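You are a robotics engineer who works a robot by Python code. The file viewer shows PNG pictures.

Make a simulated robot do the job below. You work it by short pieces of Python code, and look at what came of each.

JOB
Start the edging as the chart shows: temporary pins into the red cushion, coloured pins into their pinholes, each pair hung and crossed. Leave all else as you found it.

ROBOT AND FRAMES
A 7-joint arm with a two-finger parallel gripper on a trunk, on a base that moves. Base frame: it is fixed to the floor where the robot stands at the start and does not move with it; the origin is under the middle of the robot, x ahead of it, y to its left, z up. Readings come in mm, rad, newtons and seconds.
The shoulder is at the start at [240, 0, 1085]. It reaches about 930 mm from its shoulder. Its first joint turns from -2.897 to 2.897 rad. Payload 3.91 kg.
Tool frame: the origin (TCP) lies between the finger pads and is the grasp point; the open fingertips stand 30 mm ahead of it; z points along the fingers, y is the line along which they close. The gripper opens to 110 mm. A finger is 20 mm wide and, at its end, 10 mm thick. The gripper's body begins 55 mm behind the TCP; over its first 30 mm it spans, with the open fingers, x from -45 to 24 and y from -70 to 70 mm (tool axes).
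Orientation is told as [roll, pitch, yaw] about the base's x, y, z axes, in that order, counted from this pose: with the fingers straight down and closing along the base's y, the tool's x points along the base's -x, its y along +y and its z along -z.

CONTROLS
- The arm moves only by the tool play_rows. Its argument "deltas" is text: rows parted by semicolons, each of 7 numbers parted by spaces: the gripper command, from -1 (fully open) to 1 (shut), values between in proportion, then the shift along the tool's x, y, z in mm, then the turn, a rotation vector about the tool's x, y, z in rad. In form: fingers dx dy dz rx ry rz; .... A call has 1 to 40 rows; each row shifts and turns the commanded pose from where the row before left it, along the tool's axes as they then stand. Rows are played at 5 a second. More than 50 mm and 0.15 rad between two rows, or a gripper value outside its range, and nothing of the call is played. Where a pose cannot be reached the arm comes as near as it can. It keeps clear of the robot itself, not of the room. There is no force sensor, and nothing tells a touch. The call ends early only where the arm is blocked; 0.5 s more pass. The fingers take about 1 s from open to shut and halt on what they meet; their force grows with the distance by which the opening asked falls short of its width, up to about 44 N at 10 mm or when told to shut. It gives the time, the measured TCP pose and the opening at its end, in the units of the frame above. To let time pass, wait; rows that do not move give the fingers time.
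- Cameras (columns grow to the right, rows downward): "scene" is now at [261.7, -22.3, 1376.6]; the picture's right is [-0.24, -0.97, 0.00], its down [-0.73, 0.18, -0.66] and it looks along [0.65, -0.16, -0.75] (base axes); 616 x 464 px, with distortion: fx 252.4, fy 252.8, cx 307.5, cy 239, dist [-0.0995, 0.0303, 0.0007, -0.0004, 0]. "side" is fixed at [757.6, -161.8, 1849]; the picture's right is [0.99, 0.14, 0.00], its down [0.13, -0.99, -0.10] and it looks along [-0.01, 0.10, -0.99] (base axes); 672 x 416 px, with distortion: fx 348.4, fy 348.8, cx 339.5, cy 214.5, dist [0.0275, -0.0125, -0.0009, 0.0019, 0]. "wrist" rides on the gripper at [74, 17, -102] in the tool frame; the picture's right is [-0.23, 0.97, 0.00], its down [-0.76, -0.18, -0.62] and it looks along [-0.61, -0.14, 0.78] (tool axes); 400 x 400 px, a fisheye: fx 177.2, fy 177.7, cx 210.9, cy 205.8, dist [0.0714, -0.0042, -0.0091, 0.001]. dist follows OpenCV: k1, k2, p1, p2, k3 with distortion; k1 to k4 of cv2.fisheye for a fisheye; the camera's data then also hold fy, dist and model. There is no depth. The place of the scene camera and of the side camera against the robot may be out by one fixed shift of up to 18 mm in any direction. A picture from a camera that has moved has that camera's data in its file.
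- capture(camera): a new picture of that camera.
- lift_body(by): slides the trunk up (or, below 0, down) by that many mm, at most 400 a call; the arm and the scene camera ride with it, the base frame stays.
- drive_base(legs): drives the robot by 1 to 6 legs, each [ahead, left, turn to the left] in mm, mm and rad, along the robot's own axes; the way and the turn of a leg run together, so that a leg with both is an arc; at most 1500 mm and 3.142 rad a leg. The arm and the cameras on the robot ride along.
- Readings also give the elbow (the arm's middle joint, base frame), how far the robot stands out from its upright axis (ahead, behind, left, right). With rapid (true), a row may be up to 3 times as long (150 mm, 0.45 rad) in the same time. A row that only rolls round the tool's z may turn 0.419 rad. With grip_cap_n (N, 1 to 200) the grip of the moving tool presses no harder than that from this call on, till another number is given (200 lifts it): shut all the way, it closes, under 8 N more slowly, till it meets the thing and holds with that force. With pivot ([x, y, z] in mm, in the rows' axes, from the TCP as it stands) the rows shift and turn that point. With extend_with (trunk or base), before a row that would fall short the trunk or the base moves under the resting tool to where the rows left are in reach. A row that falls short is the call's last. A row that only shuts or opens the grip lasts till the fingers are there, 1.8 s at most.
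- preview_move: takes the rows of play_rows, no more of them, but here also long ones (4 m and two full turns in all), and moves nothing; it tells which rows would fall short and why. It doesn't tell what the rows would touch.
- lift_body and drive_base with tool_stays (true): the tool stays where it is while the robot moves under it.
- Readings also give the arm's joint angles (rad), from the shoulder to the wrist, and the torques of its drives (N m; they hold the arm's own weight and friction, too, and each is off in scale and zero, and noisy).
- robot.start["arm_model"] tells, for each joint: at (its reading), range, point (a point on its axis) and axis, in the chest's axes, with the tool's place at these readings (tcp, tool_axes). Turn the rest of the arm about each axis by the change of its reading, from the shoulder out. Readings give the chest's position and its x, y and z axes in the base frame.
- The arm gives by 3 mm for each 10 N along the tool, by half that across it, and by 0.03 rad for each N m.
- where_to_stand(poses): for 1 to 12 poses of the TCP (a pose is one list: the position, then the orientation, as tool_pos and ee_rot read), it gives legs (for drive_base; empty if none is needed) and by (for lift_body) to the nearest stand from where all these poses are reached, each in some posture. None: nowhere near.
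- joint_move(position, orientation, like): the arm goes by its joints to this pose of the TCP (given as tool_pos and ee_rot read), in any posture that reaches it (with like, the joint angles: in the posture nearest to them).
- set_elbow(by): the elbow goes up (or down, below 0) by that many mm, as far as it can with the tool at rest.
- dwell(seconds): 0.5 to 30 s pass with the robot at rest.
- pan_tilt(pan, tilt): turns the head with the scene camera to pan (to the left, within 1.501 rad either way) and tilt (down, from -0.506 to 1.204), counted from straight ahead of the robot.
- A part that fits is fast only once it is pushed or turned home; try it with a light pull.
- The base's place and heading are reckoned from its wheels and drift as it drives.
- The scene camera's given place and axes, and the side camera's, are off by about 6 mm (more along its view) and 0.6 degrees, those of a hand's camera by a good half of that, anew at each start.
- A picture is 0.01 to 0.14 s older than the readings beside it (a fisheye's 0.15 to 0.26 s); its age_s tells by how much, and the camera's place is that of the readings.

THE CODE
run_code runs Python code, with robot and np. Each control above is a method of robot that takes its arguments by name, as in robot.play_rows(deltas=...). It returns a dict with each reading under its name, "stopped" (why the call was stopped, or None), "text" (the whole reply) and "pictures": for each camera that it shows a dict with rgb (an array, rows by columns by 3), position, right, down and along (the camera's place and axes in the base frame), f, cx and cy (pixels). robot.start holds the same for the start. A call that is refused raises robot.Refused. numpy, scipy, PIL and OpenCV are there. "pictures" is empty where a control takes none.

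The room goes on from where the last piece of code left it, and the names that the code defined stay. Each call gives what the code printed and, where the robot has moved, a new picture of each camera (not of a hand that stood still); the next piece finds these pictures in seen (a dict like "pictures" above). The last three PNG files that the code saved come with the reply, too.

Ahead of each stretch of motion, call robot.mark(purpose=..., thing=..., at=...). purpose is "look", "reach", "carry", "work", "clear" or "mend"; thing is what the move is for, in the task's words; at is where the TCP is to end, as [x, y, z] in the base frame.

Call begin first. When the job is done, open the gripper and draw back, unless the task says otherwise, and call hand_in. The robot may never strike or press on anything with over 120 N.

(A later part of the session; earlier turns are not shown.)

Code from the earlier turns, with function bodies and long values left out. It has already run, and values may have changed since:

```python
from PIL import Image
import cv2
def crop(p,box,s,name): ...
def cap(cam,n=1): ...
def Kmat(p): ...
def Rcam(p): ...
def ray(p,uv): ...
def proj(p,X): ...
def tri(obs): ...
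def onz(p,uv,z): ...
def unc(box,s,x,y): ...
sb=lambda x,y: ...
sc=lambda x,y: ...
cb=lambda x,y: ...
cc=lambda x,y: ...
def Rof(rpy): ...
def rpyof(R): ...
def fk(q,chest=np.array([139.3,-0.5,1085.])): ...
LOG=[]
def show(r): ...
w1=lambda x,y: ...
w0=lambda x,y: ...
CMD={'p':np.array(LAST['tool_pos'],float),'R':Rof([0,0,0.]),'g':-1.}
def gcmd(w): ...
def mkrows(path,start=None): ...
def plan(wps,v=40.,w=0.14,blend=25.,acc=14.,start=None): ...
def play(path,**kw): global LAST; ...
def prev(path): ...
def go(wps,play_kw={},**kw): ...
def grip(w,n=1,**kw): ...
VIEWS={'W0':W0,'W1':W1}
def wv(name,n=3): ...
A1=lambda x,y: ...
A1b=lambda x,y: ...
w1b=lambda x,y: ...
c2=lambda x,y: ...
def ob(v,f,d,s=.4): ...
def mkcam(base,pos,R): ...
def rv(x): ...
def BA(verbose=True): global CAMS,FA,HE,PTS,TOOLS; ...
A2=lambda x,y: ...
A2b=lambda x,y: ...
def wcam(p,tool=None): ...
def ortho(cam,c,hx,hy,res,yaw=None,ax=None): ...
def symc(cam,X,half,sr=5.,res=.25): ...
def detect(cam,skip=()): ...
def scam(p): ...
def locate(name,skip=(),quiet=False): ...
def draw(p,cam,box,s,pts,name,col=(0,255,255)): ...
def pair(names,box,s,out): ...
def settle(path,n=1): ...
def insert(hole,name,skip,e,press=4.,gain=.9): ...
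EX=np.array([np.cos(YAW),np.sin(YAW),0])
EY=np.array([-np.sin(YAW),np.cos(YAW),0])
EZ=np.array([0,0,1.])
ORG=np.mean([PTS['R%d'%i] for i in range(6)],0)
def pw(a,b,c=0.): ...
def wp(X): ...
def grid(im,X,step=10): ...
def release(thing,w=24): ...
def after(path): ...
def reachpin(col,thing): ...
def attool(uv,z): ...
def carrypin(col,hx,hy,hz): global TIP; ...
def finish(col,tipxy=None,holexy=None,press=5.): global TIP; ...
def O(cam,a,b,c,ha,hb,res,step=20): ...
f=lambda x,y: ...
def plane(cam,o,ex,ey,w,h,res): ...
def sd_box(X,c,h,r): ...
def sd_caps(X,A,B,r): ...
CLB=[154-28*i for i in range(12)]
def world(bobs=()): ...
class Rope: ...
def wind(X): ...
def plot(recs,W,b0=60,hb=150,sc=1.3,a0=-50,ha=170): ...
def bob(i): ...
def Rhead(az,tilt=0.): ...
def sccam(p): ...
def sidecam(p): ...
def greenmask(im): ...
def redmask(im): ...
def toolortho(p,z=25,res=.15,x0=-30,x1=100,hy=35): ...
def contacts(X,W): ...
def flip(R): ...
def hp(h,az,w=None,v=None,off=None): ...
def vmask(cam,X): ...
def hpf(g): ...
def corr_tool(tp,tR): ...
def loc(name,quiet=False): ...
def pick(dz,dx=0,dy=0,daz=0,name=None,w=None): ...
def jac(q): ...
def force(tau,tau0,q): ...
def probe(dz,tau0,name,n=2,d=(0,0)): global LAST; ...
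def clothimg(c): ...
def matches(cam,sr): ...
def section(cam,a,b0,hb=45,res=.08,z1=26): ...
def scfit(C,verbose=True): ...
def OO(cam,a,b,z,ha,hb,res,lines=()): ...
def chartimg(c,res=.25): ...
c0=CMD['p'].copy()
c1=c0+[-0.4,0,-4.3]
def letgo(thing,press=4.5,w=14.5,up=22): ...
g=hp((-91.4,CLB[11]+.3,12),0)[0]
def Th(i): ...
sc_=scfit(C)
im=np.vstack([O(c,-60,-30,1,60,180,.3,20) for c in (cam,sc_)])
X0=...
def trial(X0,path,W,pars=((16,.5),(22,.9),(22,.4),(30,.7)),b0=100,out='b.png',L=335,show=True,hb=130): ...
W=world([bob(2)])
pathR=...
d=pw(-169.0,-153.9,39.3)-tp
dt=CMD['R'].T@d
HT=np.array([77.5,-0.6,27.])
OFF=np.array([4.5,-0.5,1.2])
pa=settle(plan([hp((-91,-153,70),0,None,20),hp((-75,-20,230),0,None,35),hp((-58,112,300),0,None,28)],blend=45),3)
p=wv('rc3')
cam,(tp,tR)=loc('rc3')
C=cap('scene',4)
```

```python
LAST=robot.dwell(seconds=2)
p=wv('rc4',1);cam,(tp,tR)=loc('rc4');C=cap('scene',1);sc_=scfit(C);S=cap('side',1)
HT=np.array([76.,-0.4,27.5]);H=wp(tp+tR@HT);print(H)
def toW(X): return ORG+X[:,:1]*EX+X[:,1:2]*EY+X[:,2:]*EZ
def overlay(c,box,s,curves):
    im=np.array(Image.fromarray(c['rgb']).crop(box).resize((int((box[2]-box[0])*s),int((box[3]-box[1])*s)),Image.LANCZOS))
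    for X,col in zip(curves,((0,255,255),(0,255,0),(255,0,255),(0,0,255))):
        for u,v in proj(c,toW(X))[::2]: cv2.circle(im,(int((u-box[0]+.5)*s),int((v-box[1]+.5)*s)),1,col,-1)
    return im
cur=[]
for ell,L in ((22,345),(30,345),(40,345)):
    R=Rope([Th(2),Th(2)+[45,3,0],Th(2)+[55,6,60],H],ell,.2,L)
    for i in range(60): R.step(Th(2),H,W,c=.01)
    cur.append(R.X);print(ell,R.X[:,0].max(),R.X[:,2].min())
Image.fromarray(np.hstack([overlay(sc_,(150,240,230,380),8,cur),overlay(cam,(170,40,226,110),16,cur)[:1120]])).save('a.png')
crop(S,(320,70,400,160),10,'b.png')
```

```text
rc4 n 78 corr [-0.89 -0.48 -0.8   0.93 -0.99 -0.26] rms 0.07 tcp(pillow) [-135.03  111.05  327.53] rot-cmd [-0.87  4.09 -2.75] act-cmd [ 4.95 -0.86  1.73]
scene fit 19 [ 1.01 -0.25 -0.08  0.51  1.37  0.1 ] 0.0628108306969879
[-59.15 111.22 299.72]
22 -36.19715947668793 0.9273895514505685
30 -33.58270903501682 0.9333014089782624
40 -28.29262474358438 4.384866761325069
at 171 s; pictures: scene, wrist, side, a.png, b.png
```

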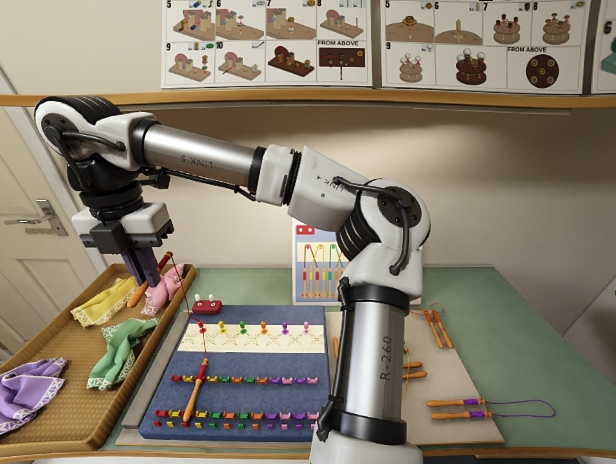

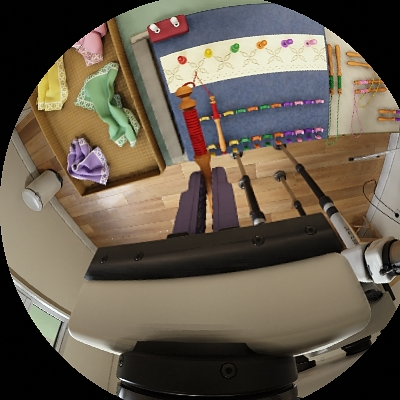

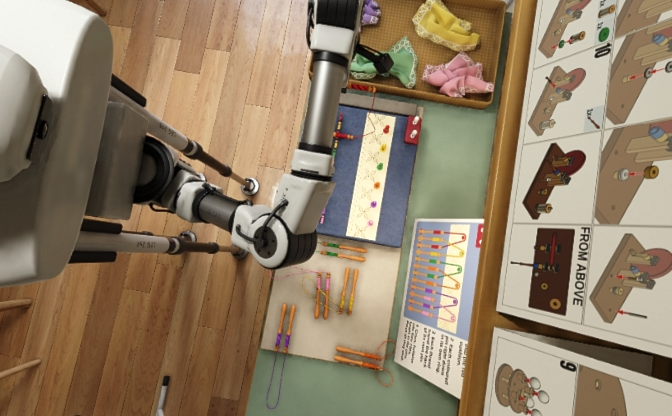

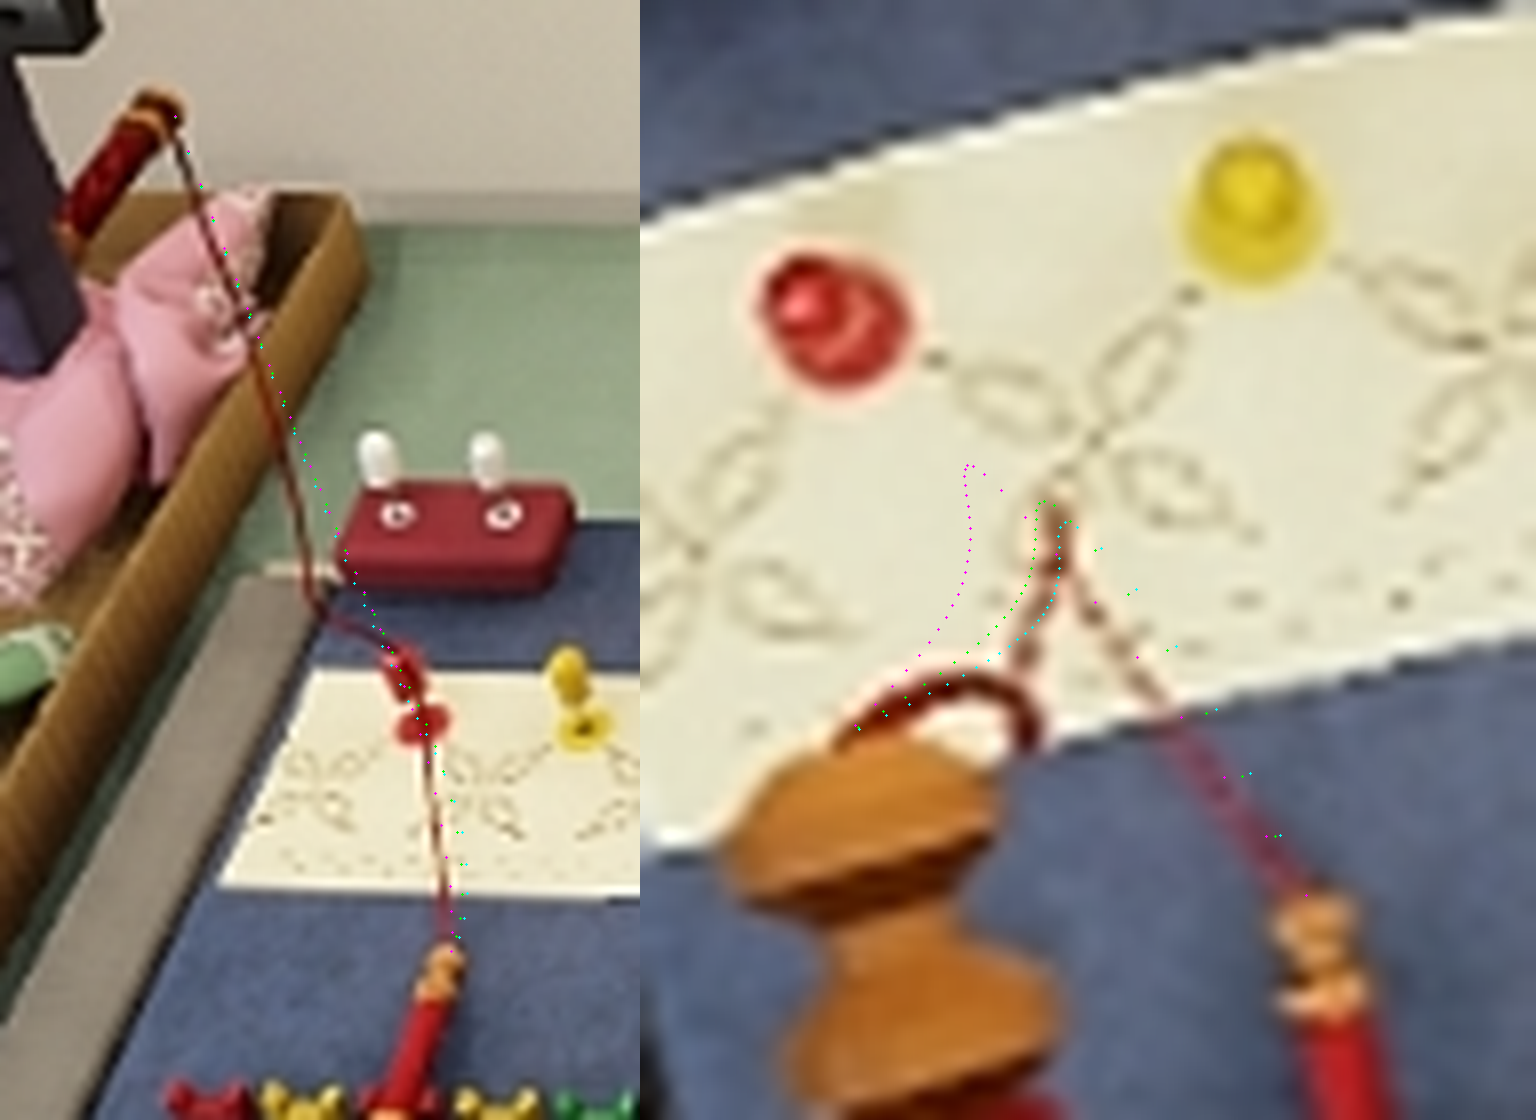

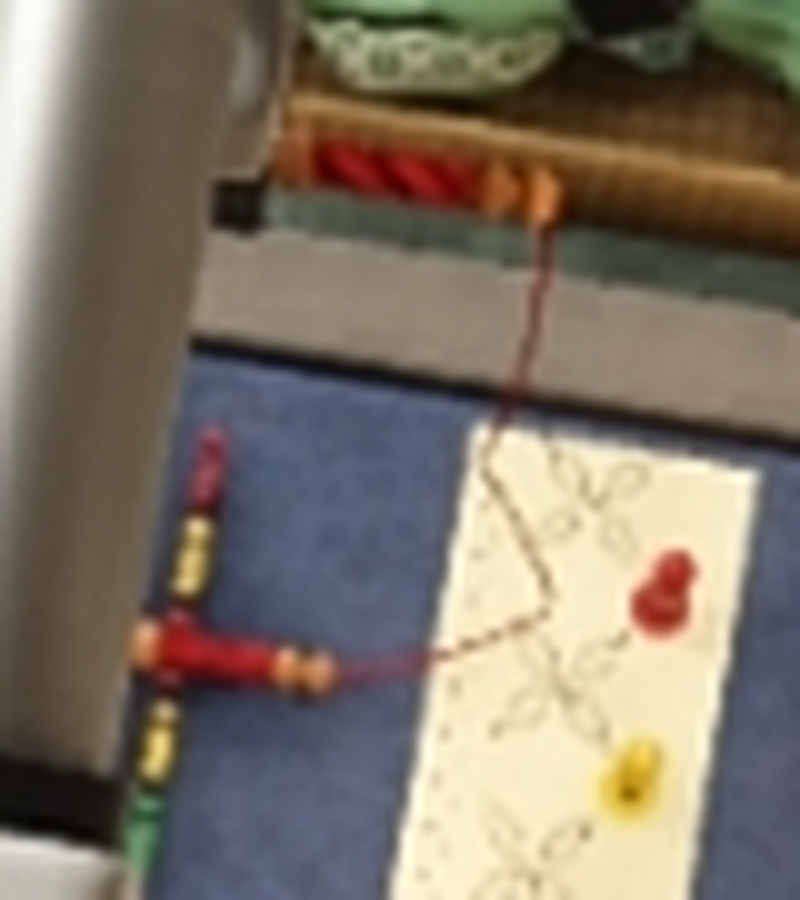

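```python
from PIL import Image
S=cap('scene',1); D=cap('side',1); Wv=cap('wrist',1)
def sv(p,name,s=2):
    im=Image.fromarray(np.asarray(p['rgb']).astype(np.uint8)); im=im.resize((im.width*s,im.height*s),Image.LANCZOS); im.save(name)
sv(S,'a.png'); sv(D,'b.png'); sv(Wv,'c.png')
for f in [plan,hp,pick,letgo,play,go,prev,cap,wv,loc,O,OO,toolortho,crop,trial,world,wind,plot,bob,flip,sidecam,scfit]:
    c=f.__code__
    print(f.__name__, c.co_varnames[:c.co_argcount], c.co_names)
```

```text
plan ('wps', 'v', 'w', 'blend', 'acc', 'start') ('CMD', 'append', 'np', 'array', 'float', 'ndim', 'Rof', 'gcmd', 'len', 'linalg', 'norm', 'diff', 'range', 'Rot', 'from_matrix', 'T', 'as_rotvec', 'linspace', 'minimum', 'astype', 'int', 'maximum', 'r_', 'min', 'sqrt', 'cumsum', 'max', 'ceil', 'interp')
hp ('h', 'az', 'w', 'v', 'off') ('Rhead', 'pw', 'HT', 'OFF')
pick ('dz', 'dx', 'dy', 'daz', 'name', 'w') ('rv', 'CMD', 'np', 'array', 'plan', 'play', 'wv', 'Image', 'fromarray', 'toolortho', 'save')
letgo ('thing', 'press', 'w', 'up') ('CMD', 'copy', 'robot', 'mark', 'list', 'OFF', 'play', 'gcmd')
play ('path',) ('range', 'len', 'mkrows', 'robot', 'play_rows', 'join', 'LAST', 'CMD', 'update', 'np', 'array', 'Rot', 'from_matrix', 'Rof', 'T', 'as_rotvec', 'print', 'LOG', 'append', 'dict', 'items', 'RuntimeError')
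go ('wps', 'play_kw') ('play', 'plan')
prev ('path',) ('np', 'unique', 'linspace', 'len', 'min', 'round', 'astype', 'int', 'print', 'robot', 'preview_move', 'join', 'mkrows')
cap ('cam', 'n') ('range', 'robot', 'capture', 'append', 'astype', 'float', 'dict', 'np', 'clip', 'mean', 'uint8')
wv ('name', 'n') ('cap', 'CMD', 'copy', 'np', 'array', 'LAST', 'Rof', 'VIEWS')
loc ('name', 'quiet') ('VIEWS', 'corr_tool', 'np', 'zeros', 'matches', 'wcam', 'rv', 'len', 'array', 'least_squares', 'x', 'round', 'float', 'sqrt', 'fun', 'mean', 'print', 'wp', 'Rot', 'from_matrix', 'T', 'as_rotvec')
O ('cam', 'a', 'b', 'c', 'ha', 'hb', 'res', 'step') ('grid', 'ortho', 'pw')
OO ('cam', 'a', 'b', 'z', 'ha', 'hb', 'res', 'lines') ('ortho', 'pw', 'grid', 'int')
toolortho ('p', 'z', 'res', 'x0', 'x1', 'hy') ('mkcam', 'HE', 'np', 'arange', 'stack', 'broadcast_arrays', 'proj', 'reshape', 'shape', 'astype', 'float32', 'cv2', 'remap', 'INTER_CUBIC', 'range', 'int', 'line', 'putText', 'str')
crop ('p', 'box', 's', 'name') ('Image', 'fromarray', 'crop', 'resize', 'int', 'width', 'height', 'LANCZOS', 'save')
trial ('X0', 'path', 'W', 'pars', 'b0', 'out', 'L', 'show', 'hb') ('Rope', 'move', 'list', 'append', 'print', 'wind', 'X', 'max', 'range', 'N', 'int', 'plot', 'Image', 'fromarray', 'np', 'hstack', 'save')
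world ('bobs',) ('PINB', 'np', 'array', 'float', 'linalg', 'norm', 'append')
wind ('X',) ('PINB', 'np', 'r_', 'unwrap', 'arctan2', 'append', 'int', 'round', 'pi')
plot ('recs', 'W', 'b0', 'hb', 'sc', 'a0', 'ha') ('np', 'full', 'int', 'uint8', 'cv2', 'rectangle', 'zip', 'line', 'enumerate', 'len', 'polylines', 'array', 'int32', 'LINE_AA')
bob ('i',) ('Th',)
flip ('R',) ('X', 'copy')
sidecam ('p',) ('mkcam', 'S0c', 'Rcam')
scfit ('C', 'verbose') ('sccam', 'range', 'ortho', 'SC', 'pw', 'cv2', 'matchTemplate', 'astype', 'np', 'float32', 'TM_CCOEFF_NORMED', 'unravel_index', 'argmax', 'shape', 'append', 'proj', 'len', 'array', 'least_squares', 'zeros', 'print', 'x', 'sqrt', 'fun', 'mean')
at 171 s; pictures: a.png, b.png, c.png
```

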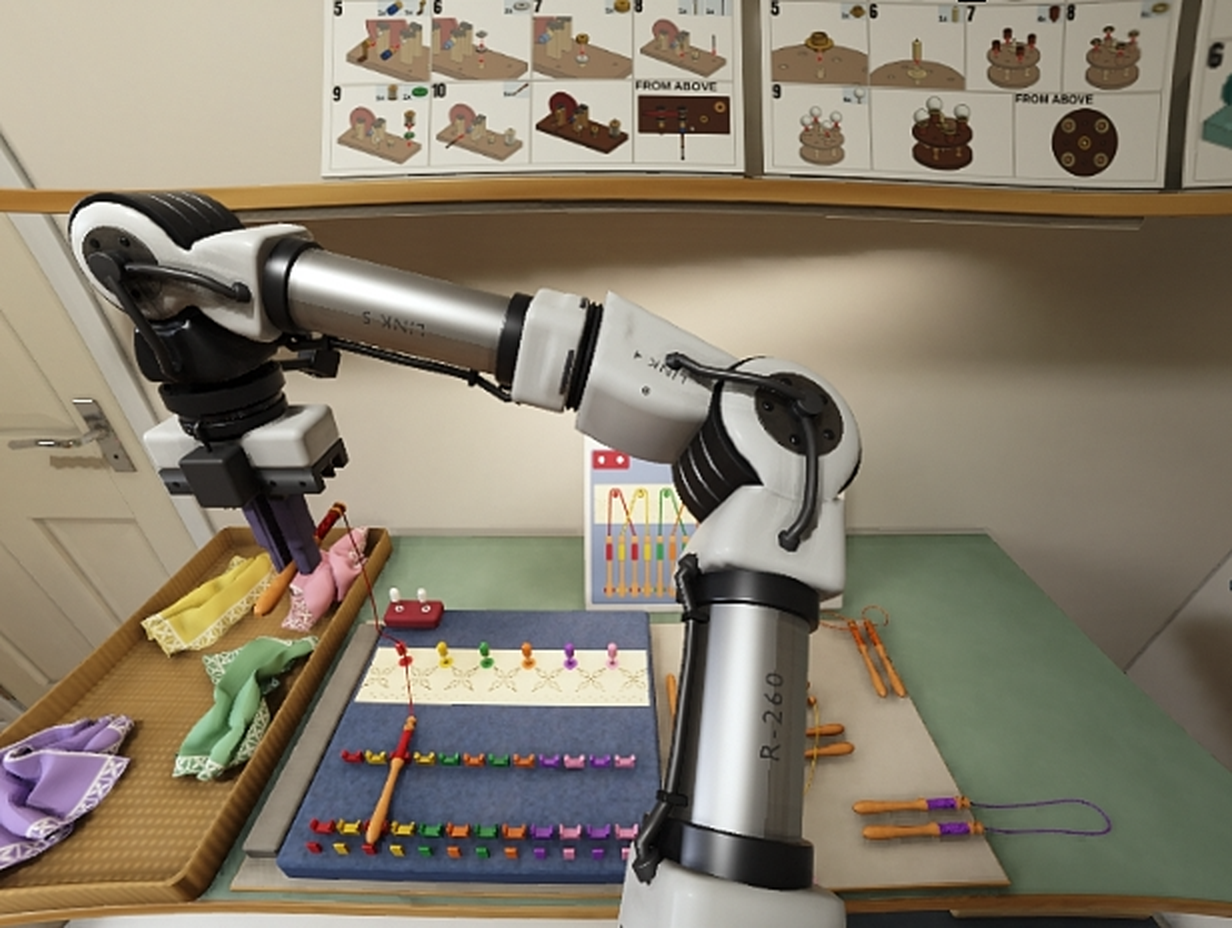

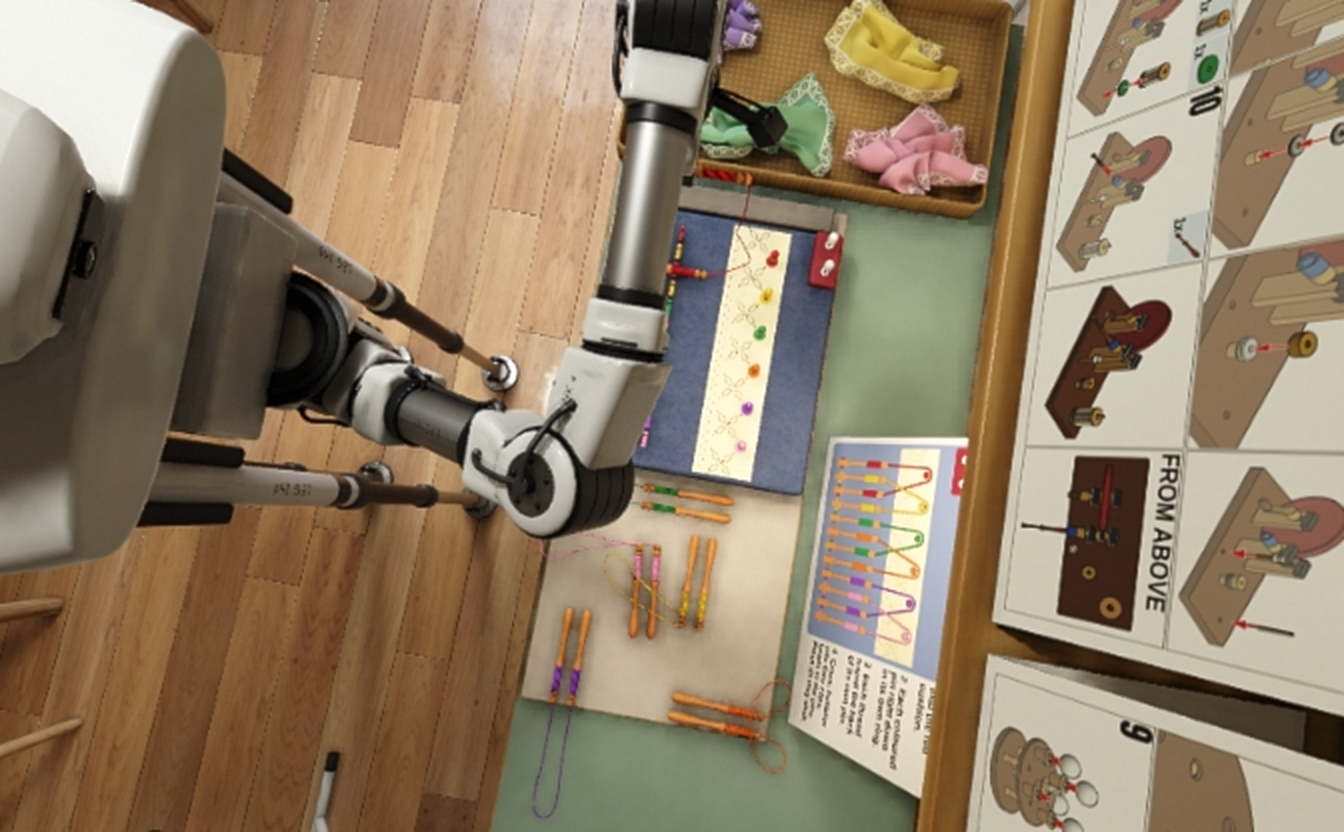

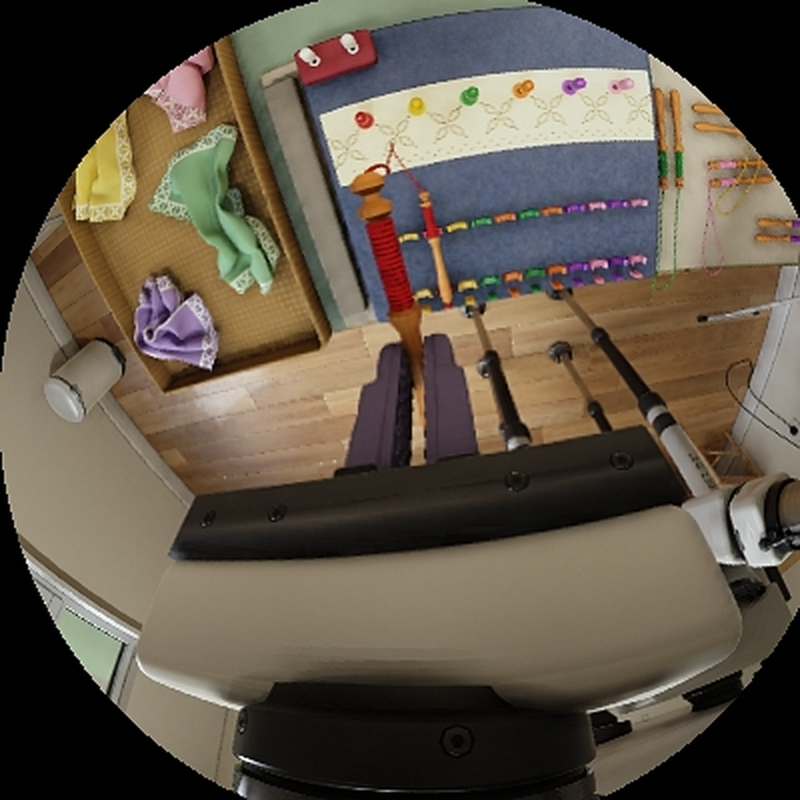

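```python
wps=[hp((10,120,245),0,None,22),hp((42,123,180),0,None,20)]
path=plan(wps,v=22,blend=20)
print(len(path))
robot.mark(purpose="carry",thing="red thread round the back of the red pin",at=list(wps[-1][0]))
play(path)
S=cap('scene',1); D=cap('side',1); Wv=cap('wrist',1)
crop(S,(130,230,300,400),5,'a.png'); crop(D,(310,70,450,210),6,'b.png'); crop(Wv,(110,20,310,220),4,'c.png')
```

```text
10
t 173.1 rows 10 cmd [ 810.14  196.92 1040.35] err [-0.94  0.48  2.35] rot err(mrad) [-2.8   5.11 -2.49] grip 7.8 q [0.354, 1.857, -1.421, 1.634, -1.271, 1.7, 1.36] tau [0.08, 15.08, 9.44, -2.01, -0.15, -0.09, -0.02] stop None
at 173 s; pictures: scene, wrist, side, a.png, b.png, c.png
```

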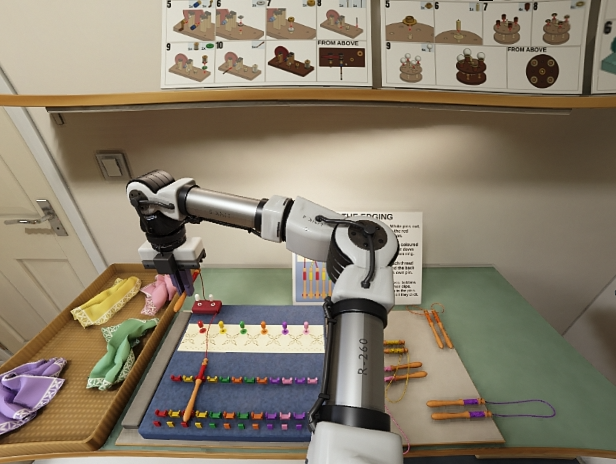

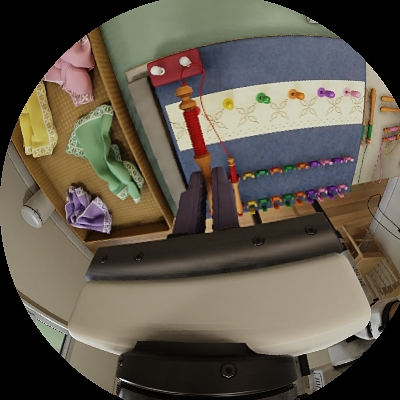

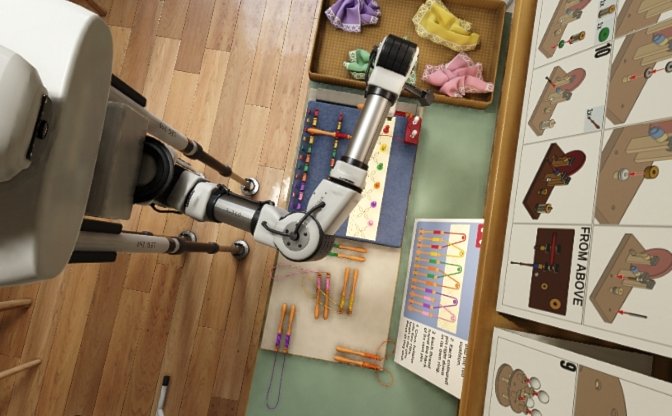

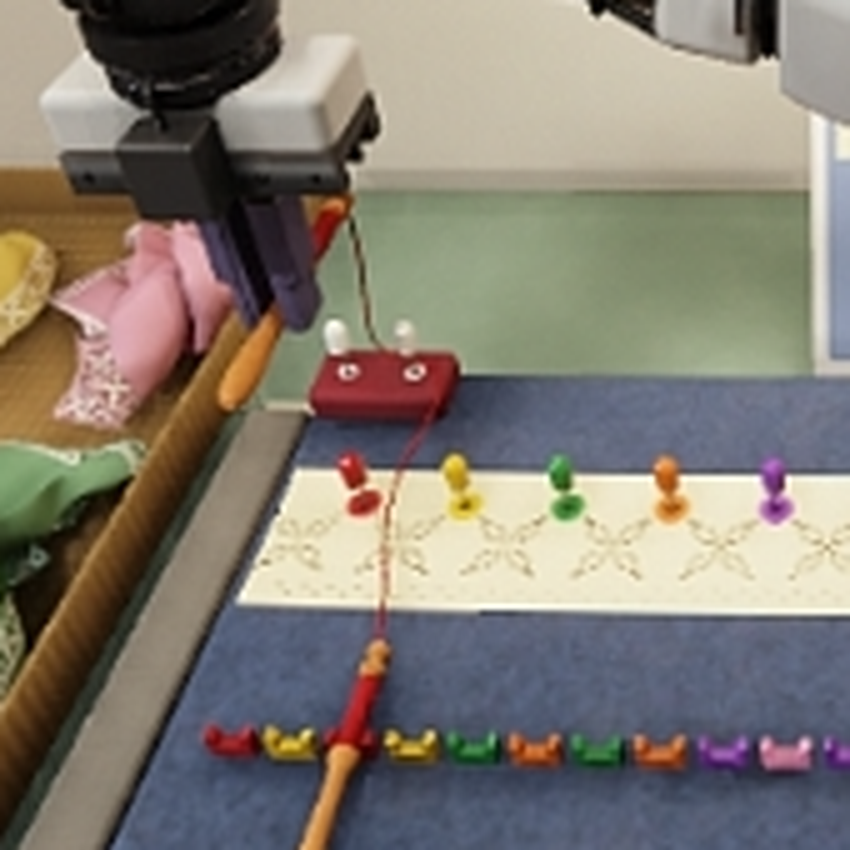

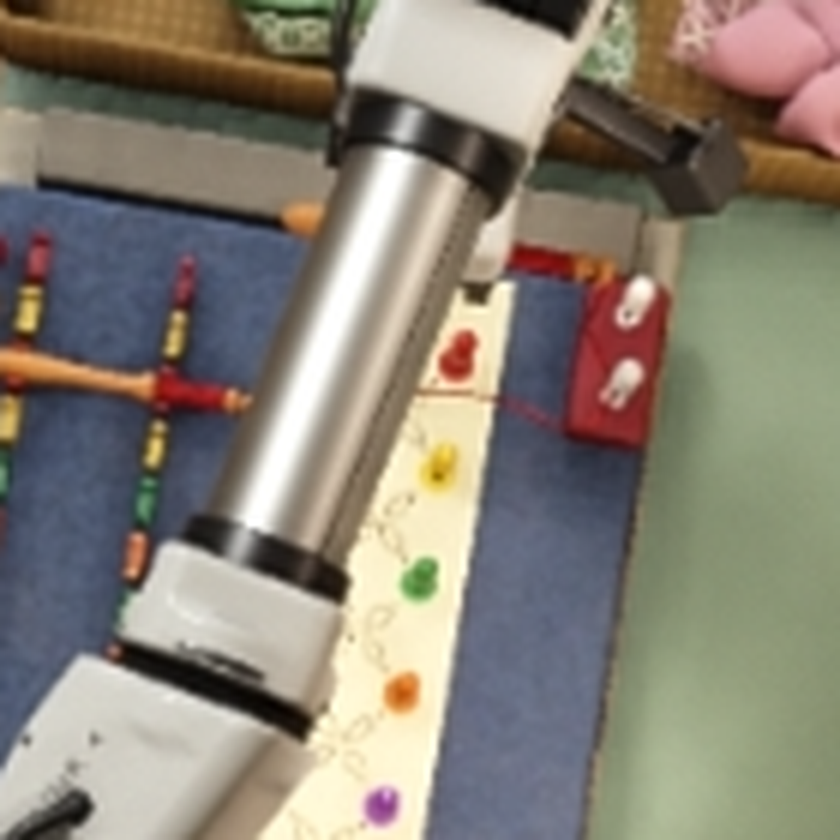

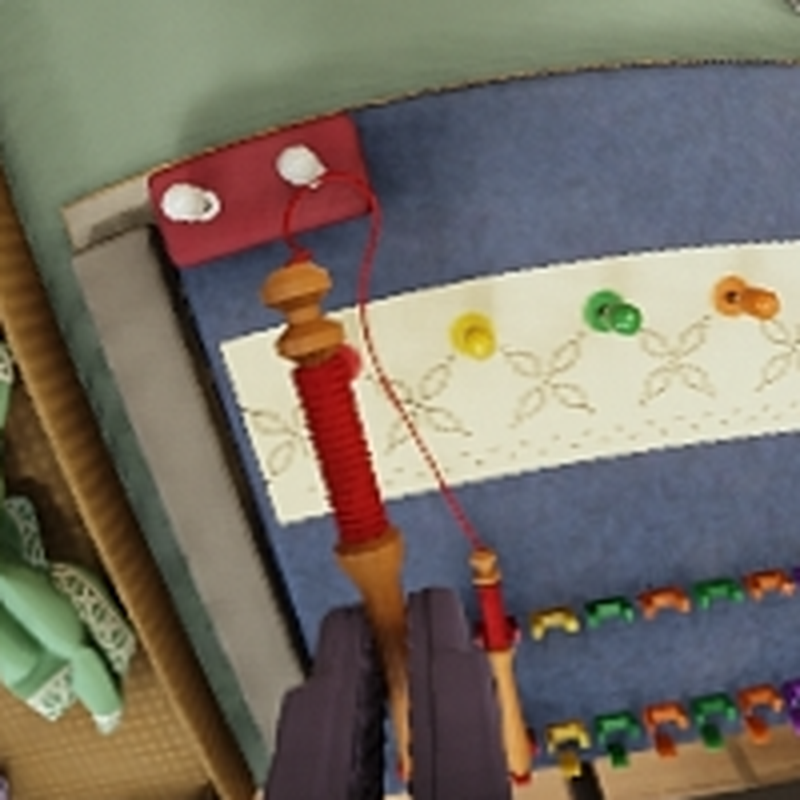

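```python
h0=Th(0)
wps=[hp((34,166,152),0,None,18),hp((-12,176,100),0,None,20),hp((-60,166,55),0,None,20),hp((h0[0],h0[1],h0[2]+20),0,None,16)]
path=plan(wps,v=20,blend=20)
print(len(path))
robot.mark(purpose="carry",thing="red bobbin round the red pin to its clip",at=list(wps[-1][0]))
play(settle(path,1))
wv('r0h')
cam,(tp,tR)=loc('r0h')
S=cap('scene',1)
crop(S,(130,260,300,440),5,'a.png'); crop(VIEWS['r0h'][0] if isinstance(VIEWS['r0h'],(tuple,list)) else VIEWS['r0h'],(90,0,330,240),4,'b.png')
print(wp(tp+tR@HT), h0)
```

```text
14
t 176.8 rows 15 cmd [677.86 233.42 892.85] err [-0.96  1.38  0.95] rot err(mrad) [-1.8   5.07 -2.49] grip 7.8 q [0.297, 1.707, -1.62, 2.056, -1.47, 1.466, 1.789] tau [-0.38, 12.93, 9.4, -1.06, 0.03, 0.04, 0.03] stop None
r0h n 35 corr [-0.84  0.95  0.16 -0.09 -3.19  0.24] rms 0.08 tcp(pillow) [-167.51  154.76   59.89] rot-cmd [-1.89  1.88 -2.25] act-cmd [4.62 0.35 1.09]
[-91.56 154.93  32.26] [-91.6 154.3  12.5]
at 177 s; pictures: scene, wrist, side, a.png, b.png
```

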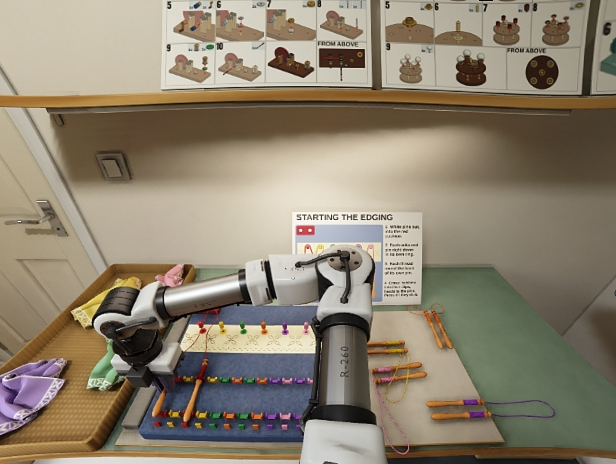

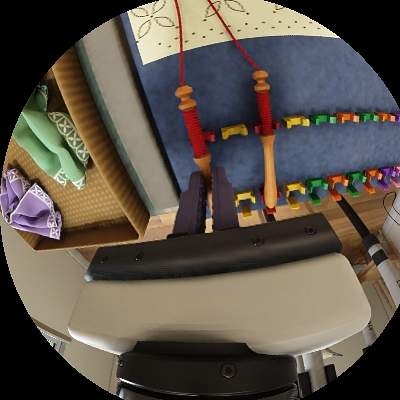

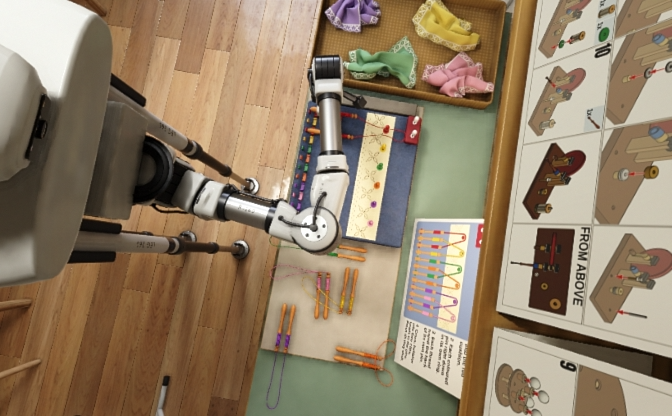

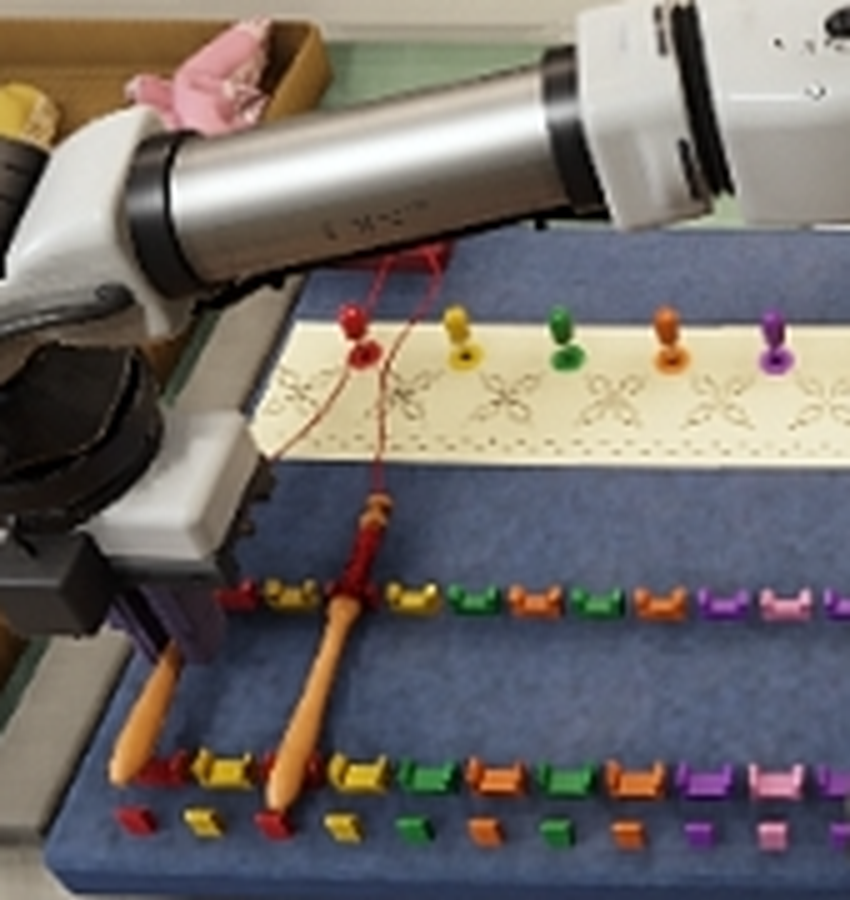

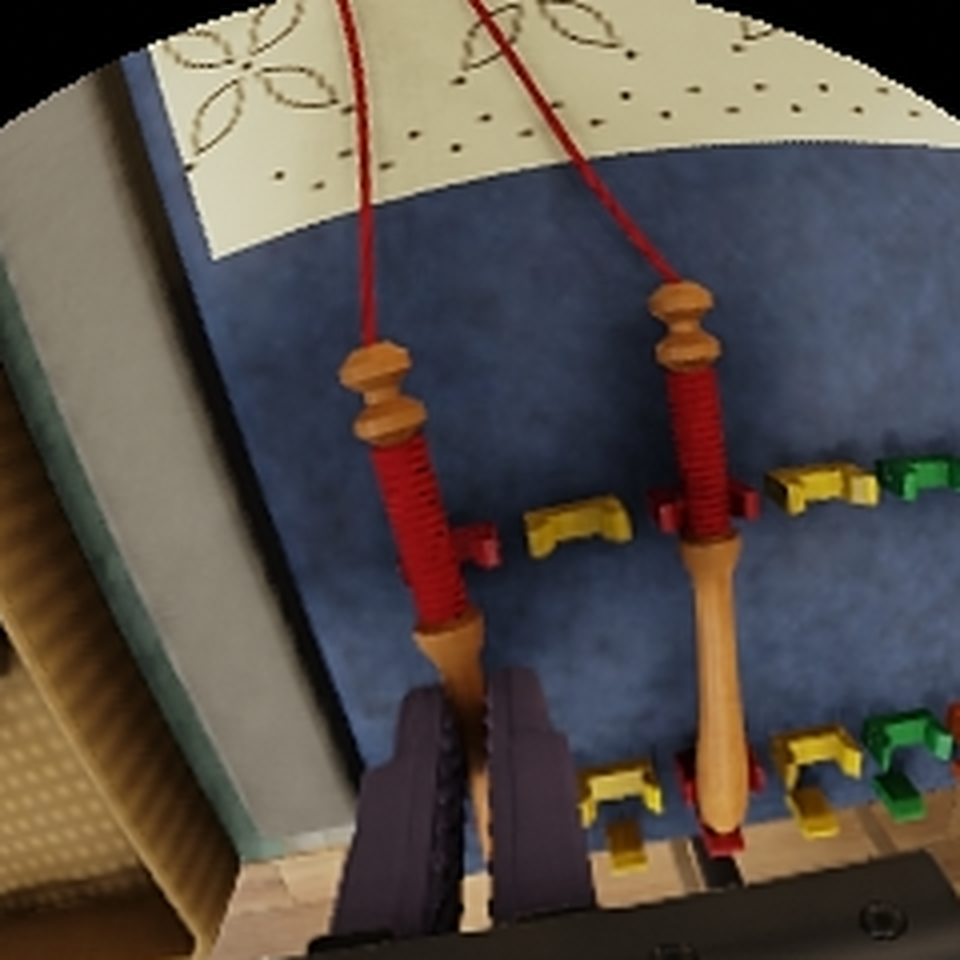

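```python
D=cap('side',8); S=cap('scene',8)
crop(D,(345,100,435,170),11,'a.png'); crop(S,(175,300,245,365),13,'b.png')
Image.fromarray(toolortho(VIEWS['r0h'][0] if isinstance(VIEWS['r0h'],(tuple,list)) else VIEWS['r0h'],24.5)).save('c.png')
print(type(VIEWS['r0h']))
```

```text
<class 'dict'>
at 177 s; pictures: a.png, b.png, c.png
```

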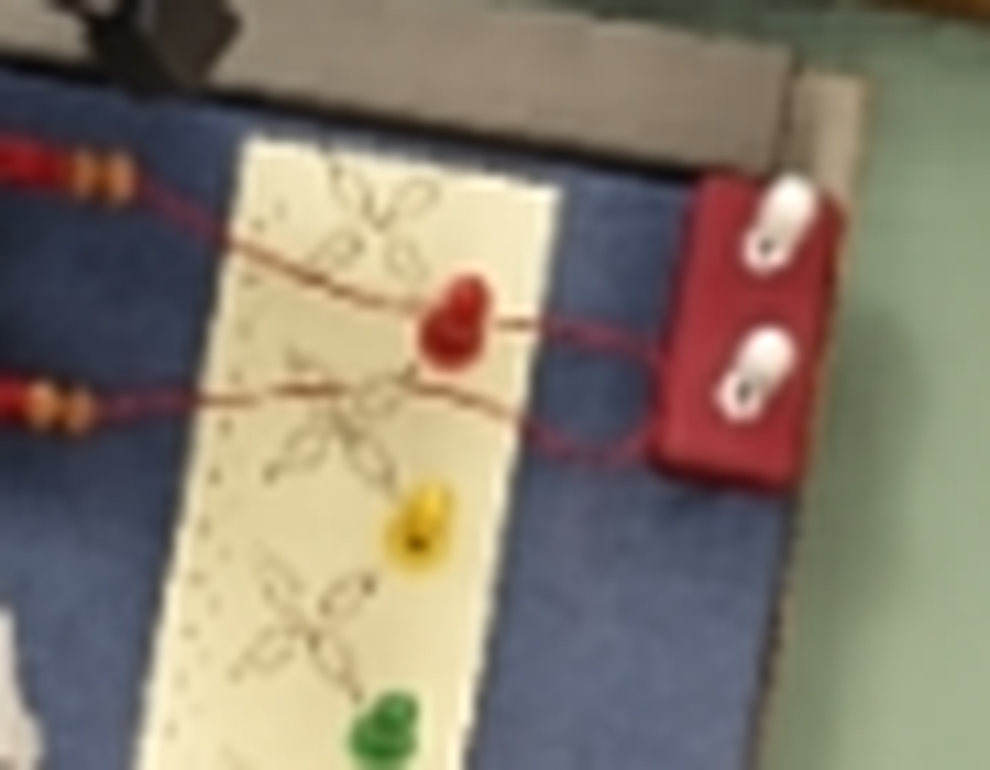

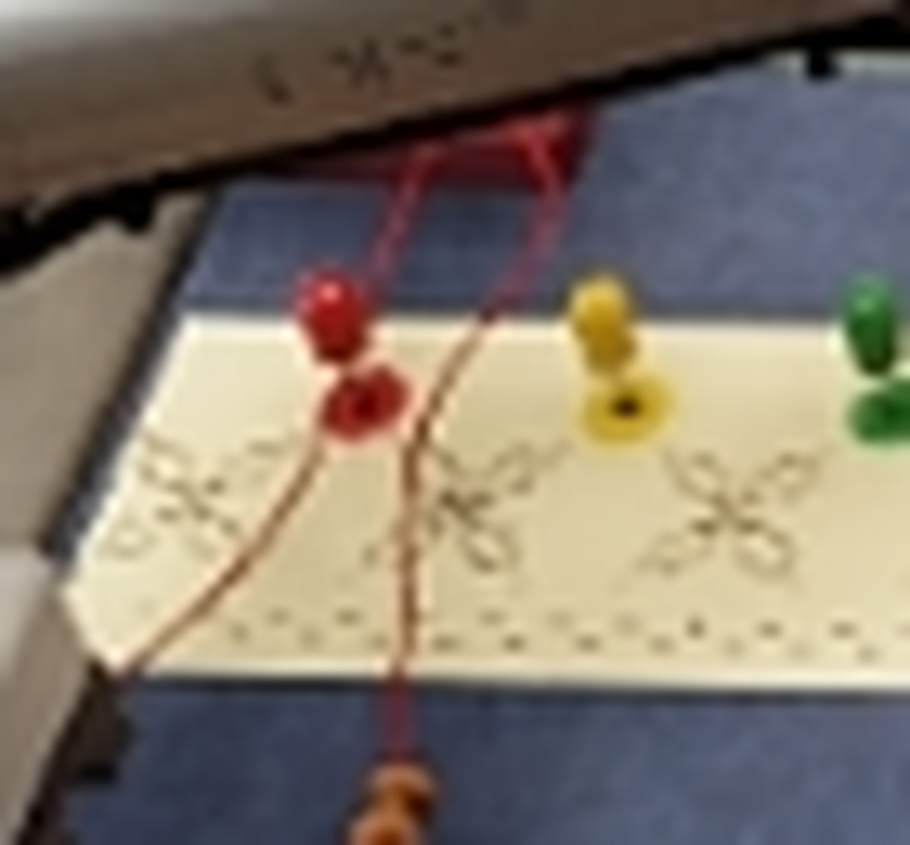

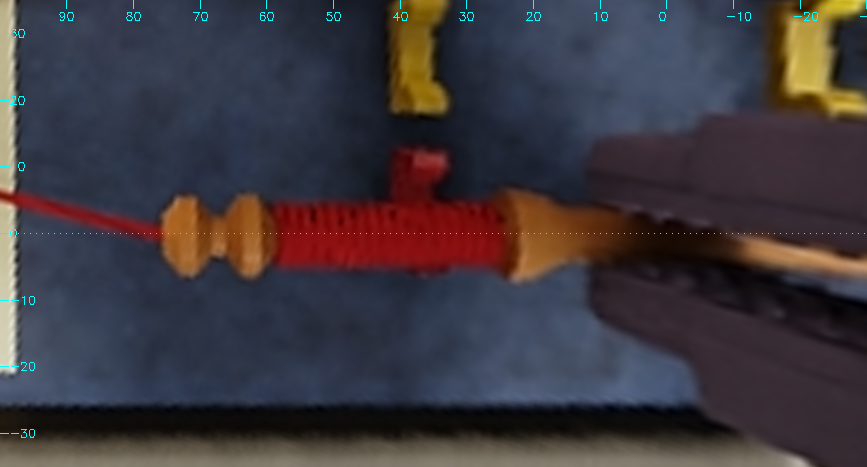

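```python
sc=scfit(S); sd=sidecam(D)
print(type(sc))
sc_=sc[0] if isinstance(sc,tuple) else sc
ims=[np.asarray(O(c,-10,130,1.2,80,45,.2)) for c in (cam,sc_,sd)]
print([i.shape for i in ims])
Image.fromarray(np.hstack(ims)).save('a.png')
```

```text
scene fit 16 [ 0.08 -0.34  0.07  0.69  0.02 -0.39] 0.06773354499766673
<class 'dict'>
[(801, 451, 3), (801, 451, 3), (801, 451, 3)]
at 177 s; pictures: a.png
```

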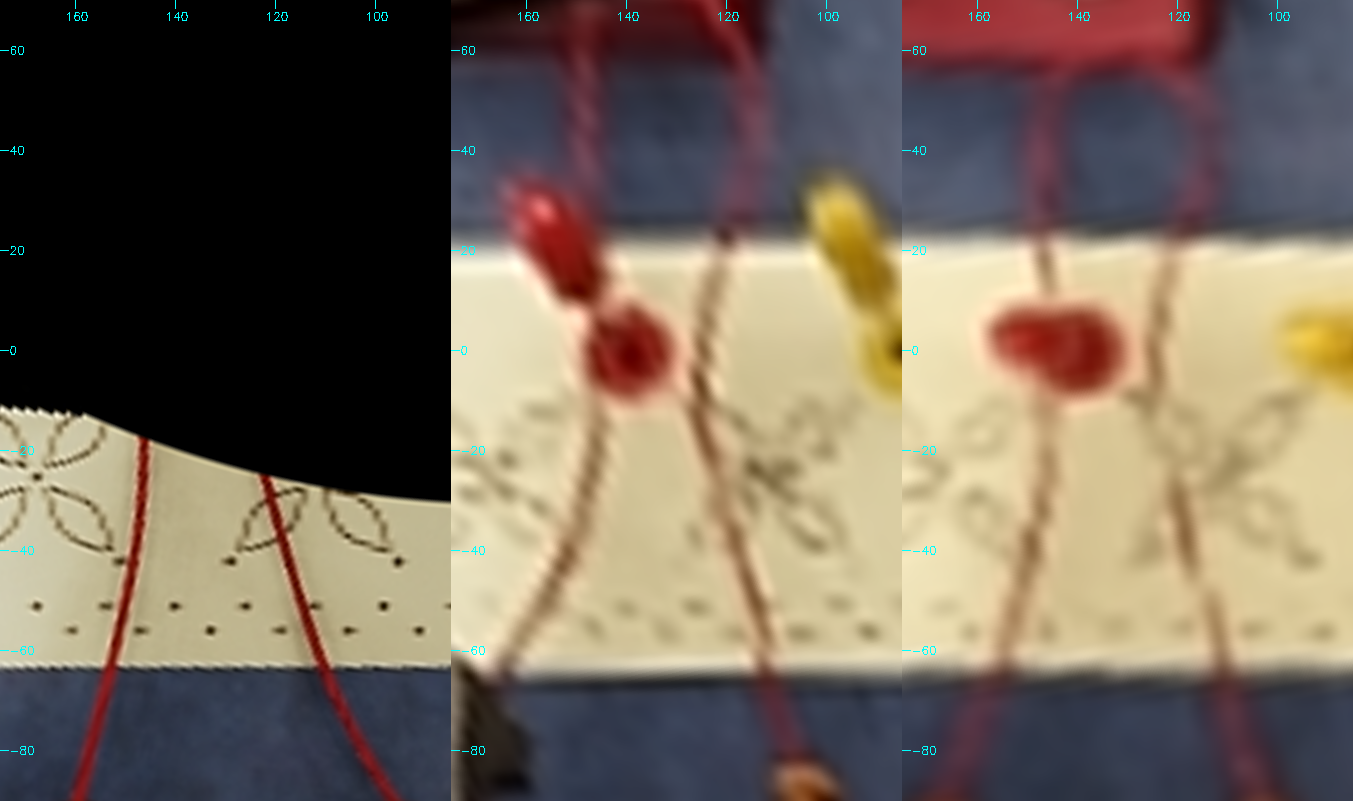

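```python
import dis
def showf(f):
    out=[]
    for i in dis.get_instructions(f):
        if i.opname in('RESUME','PRECALL','PUSH_NULL','CACHE','COPY','POP_TOP'): continue
        out.append(f"{i.opname.replace('LOAD_','').replace('BINARY_','B').lower()}:{i.argrepr}")
    print(' '.join(out))
showf(letgo); print(); showf(pick); print(); showf(hp); print(); showf(settle)
for l in LOG[-25:]: print({k:(np.round(v,1) if isinstance(v,(np.ndarray,)) else v) for k,v in l.items() if k in('time','tool_pos','grip_width')})
```

```text
global:CMD const:'p' bsubscr: const:0 const:0 fast:press build_list: bop:+ store_fast:c global:CMD const:'R' bsubscr: attr:copy + NULL|self call: store_fast:R global:robot attr:mark + NULL|self const:'clear' fast:thing global:list + NULL fast:c global:OFF bop:+ const:0 const:0 fast:up build_list: bop:+ call: const:('purpose', 'thing', 'at') call_kw: global:play + NULL fast:c build_list: const:(0, 0, 2) list_extend: bop:- fast:R global:gcmd + NULL fast:w call: build_tuple: fast:c build_list: const:(0, 0, 1.5) list_extend: bop:- fast:R global:gcmd + NULL fast:w call: build_tuple: fast:c build_list: const:(0, 0, 1) list_extend: bop:- fast:R global:gcmd + NULL fast:w call: build_tuple: fast:c build_list: const:(0, 0, 6) list_extend: bop:+ fast:R global:gcmd + NULL fast:w call: build_tuple: fast:c const:0 const:0 fast:up build_list: bop:+ fast:R global:gcmd + NULL fast:w call: build_tuple: build_list: call: return_const:None

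global:rv + NULL const:0 const:0 fast:daz build_list: call: global:CMD const:'R' bsubscr: bop:@ store_fast:R global:CMD const:'p' bsubscr: global:CMD const:'R' bsubscr: global:np attr:array + NULL|self fast_fast:dx, dy const:0 build_list: call: bop:@ bop:+ store_fast_fast:c0, c0 const:0 const:0 fast:dz build_list: bop:- store_fast:c1 global:plan + NULL fast:c0 const:0 const:0 fast:dz const:0.3 bop:* build_list: bop:- fast_fast:R, w const:10 build_tuple: fast_fast:c1, R fast:w const:8 build_tuple: build_list: const:3 const:('blend',) call_kw: store_fast:pa global:play + NULL fast_fast:pa, c1 fast:R const:1.0 build_tuple: build_list: bop:+ const:30 const:('grip_cap_n',) call_kw: fast:name to_bool: pop_jump_if_false:to L1 global:wv + NULL fast:name const:2 call: store_fast:p global:Image attr:fromarray + NULL|self global:toolortho + NULL fast:p const:24.5 const:0.14 call: call: attr:save + NULL|self const:'a.png' call: return_const:None return_const:None

global:Rhead + NULL fast:az call: store_fast:R global:pw + NULL fast:h call_function_ex: fast:R global:HT bop:@ bop:- fast:off pop_jump_if_not_none:to L1 global:OFF jump_forward:to L2 fast:off bop:- fast_fast:R, w build_tuple: store_fast:t fast:v pop_jump_if_not_none:to L3 fast:t return_value: fast_fast:t, v build_tuple: bop:+ return_value:

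fast_fast:path, path const:-1 bsubscr: build_list: fast:n bop:* bop:+ return_value:
Traceback (most recent call last):
  File "code85", line 10, in <module>
    for l in LOG[-25:]: print({k:(np.round(v,1) if isinstance(v,(np.ndarray,)) else v) for k,v in l.items() if k in('time','tool_pos','grip_width')})
                                                                                                  ^^^^^^^
AttributeError: 'tuple' object has no attribute 'items'
at 177 s; pictures: none, as the robot has not moved
```

```python
def seat(i,name,thing,press=4.5,w=14.5,up=22,fix=(0,0,0)):
    cam,(tp,tR)=loc(name,quiet=True)
    d=pw(*Th(i))-(tp+tR@HT)+np.array(fix)
    c0=CMD['p'].copy(); R=CMD['R'].copy()
    c1=c0+d
    print('shift',d)
    robot.mark(purpose="work",thing=thing+" pressed into its clip",at=list(c1+OFF))
    m=np.array([c1[0],c1[1],c1[2]])
    rows=[(m+[0,0,min(13,-d[2]*0.65)],R,1.0),(m+[0,0,6],R,1.0),(m+[0,0,1],R,1.0),(m-[0,0,2.5],R,1.0),(m-[0,0,press],R,1.0)]
    play(rows)
    letgo(thing,press=press,w=w,up=up)
def chk(i,name):
    wv(name); cam,_=loc(name)
    im=OO(cam,-130,CLB[i],12,45,45,.12,[CLB[j] for j in range(max(0,i-1),min(12,i+2))])
    Image.fromarray(np.asarray(im)).save('a.png')
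    return cam
seat(0,'r0h','red bobbin')
cam=chk(0,'r0s')
S=cap('scene',2); crop(S,(130,280,300,440),5,'b.png')
```

```text
shift [ -0.06  -0.63 -19.76]
t 178.2 rows 5 cmd [677.8  232.79 868.59] err [-0.7   1.51  6.51] rot err(mrad) [-1.88  3.08 -2.49] grip 7.8 q [0.297, 1.688, -1.648, 2.059, -1.501, 1.45, 1.794] tau [-0.81, 10.02, 5.38, -0.09, 0.25, -0.37, -0.05] stop None
t 179.5 rows 5 cmd [677.8  232.79 895.09] err [-2.9   2.01  1.01] rot err(mrad) [-1.88  3.08 -2.49] grip 14.8 q [0.3, 1.716, -1.606, 2.061, -1.457, 1.473, 1.792] tau [-0.16, 12.91, 9.05, -1.44, -0.05, 0.06, -0.06] stop None
r0s n 32 corr [-0.43  0.71 -1.56  2.   -2.54  0.42] rms 0.08 tcp(pillow) [-169.1   154.45   60.48] rot-cmd [ 0.12  0.54 -2.07] act-cmd [ 3.09  0.74 -0.57]
at 180 s; pictures: scene, wrist, side, a.png, b.png
```

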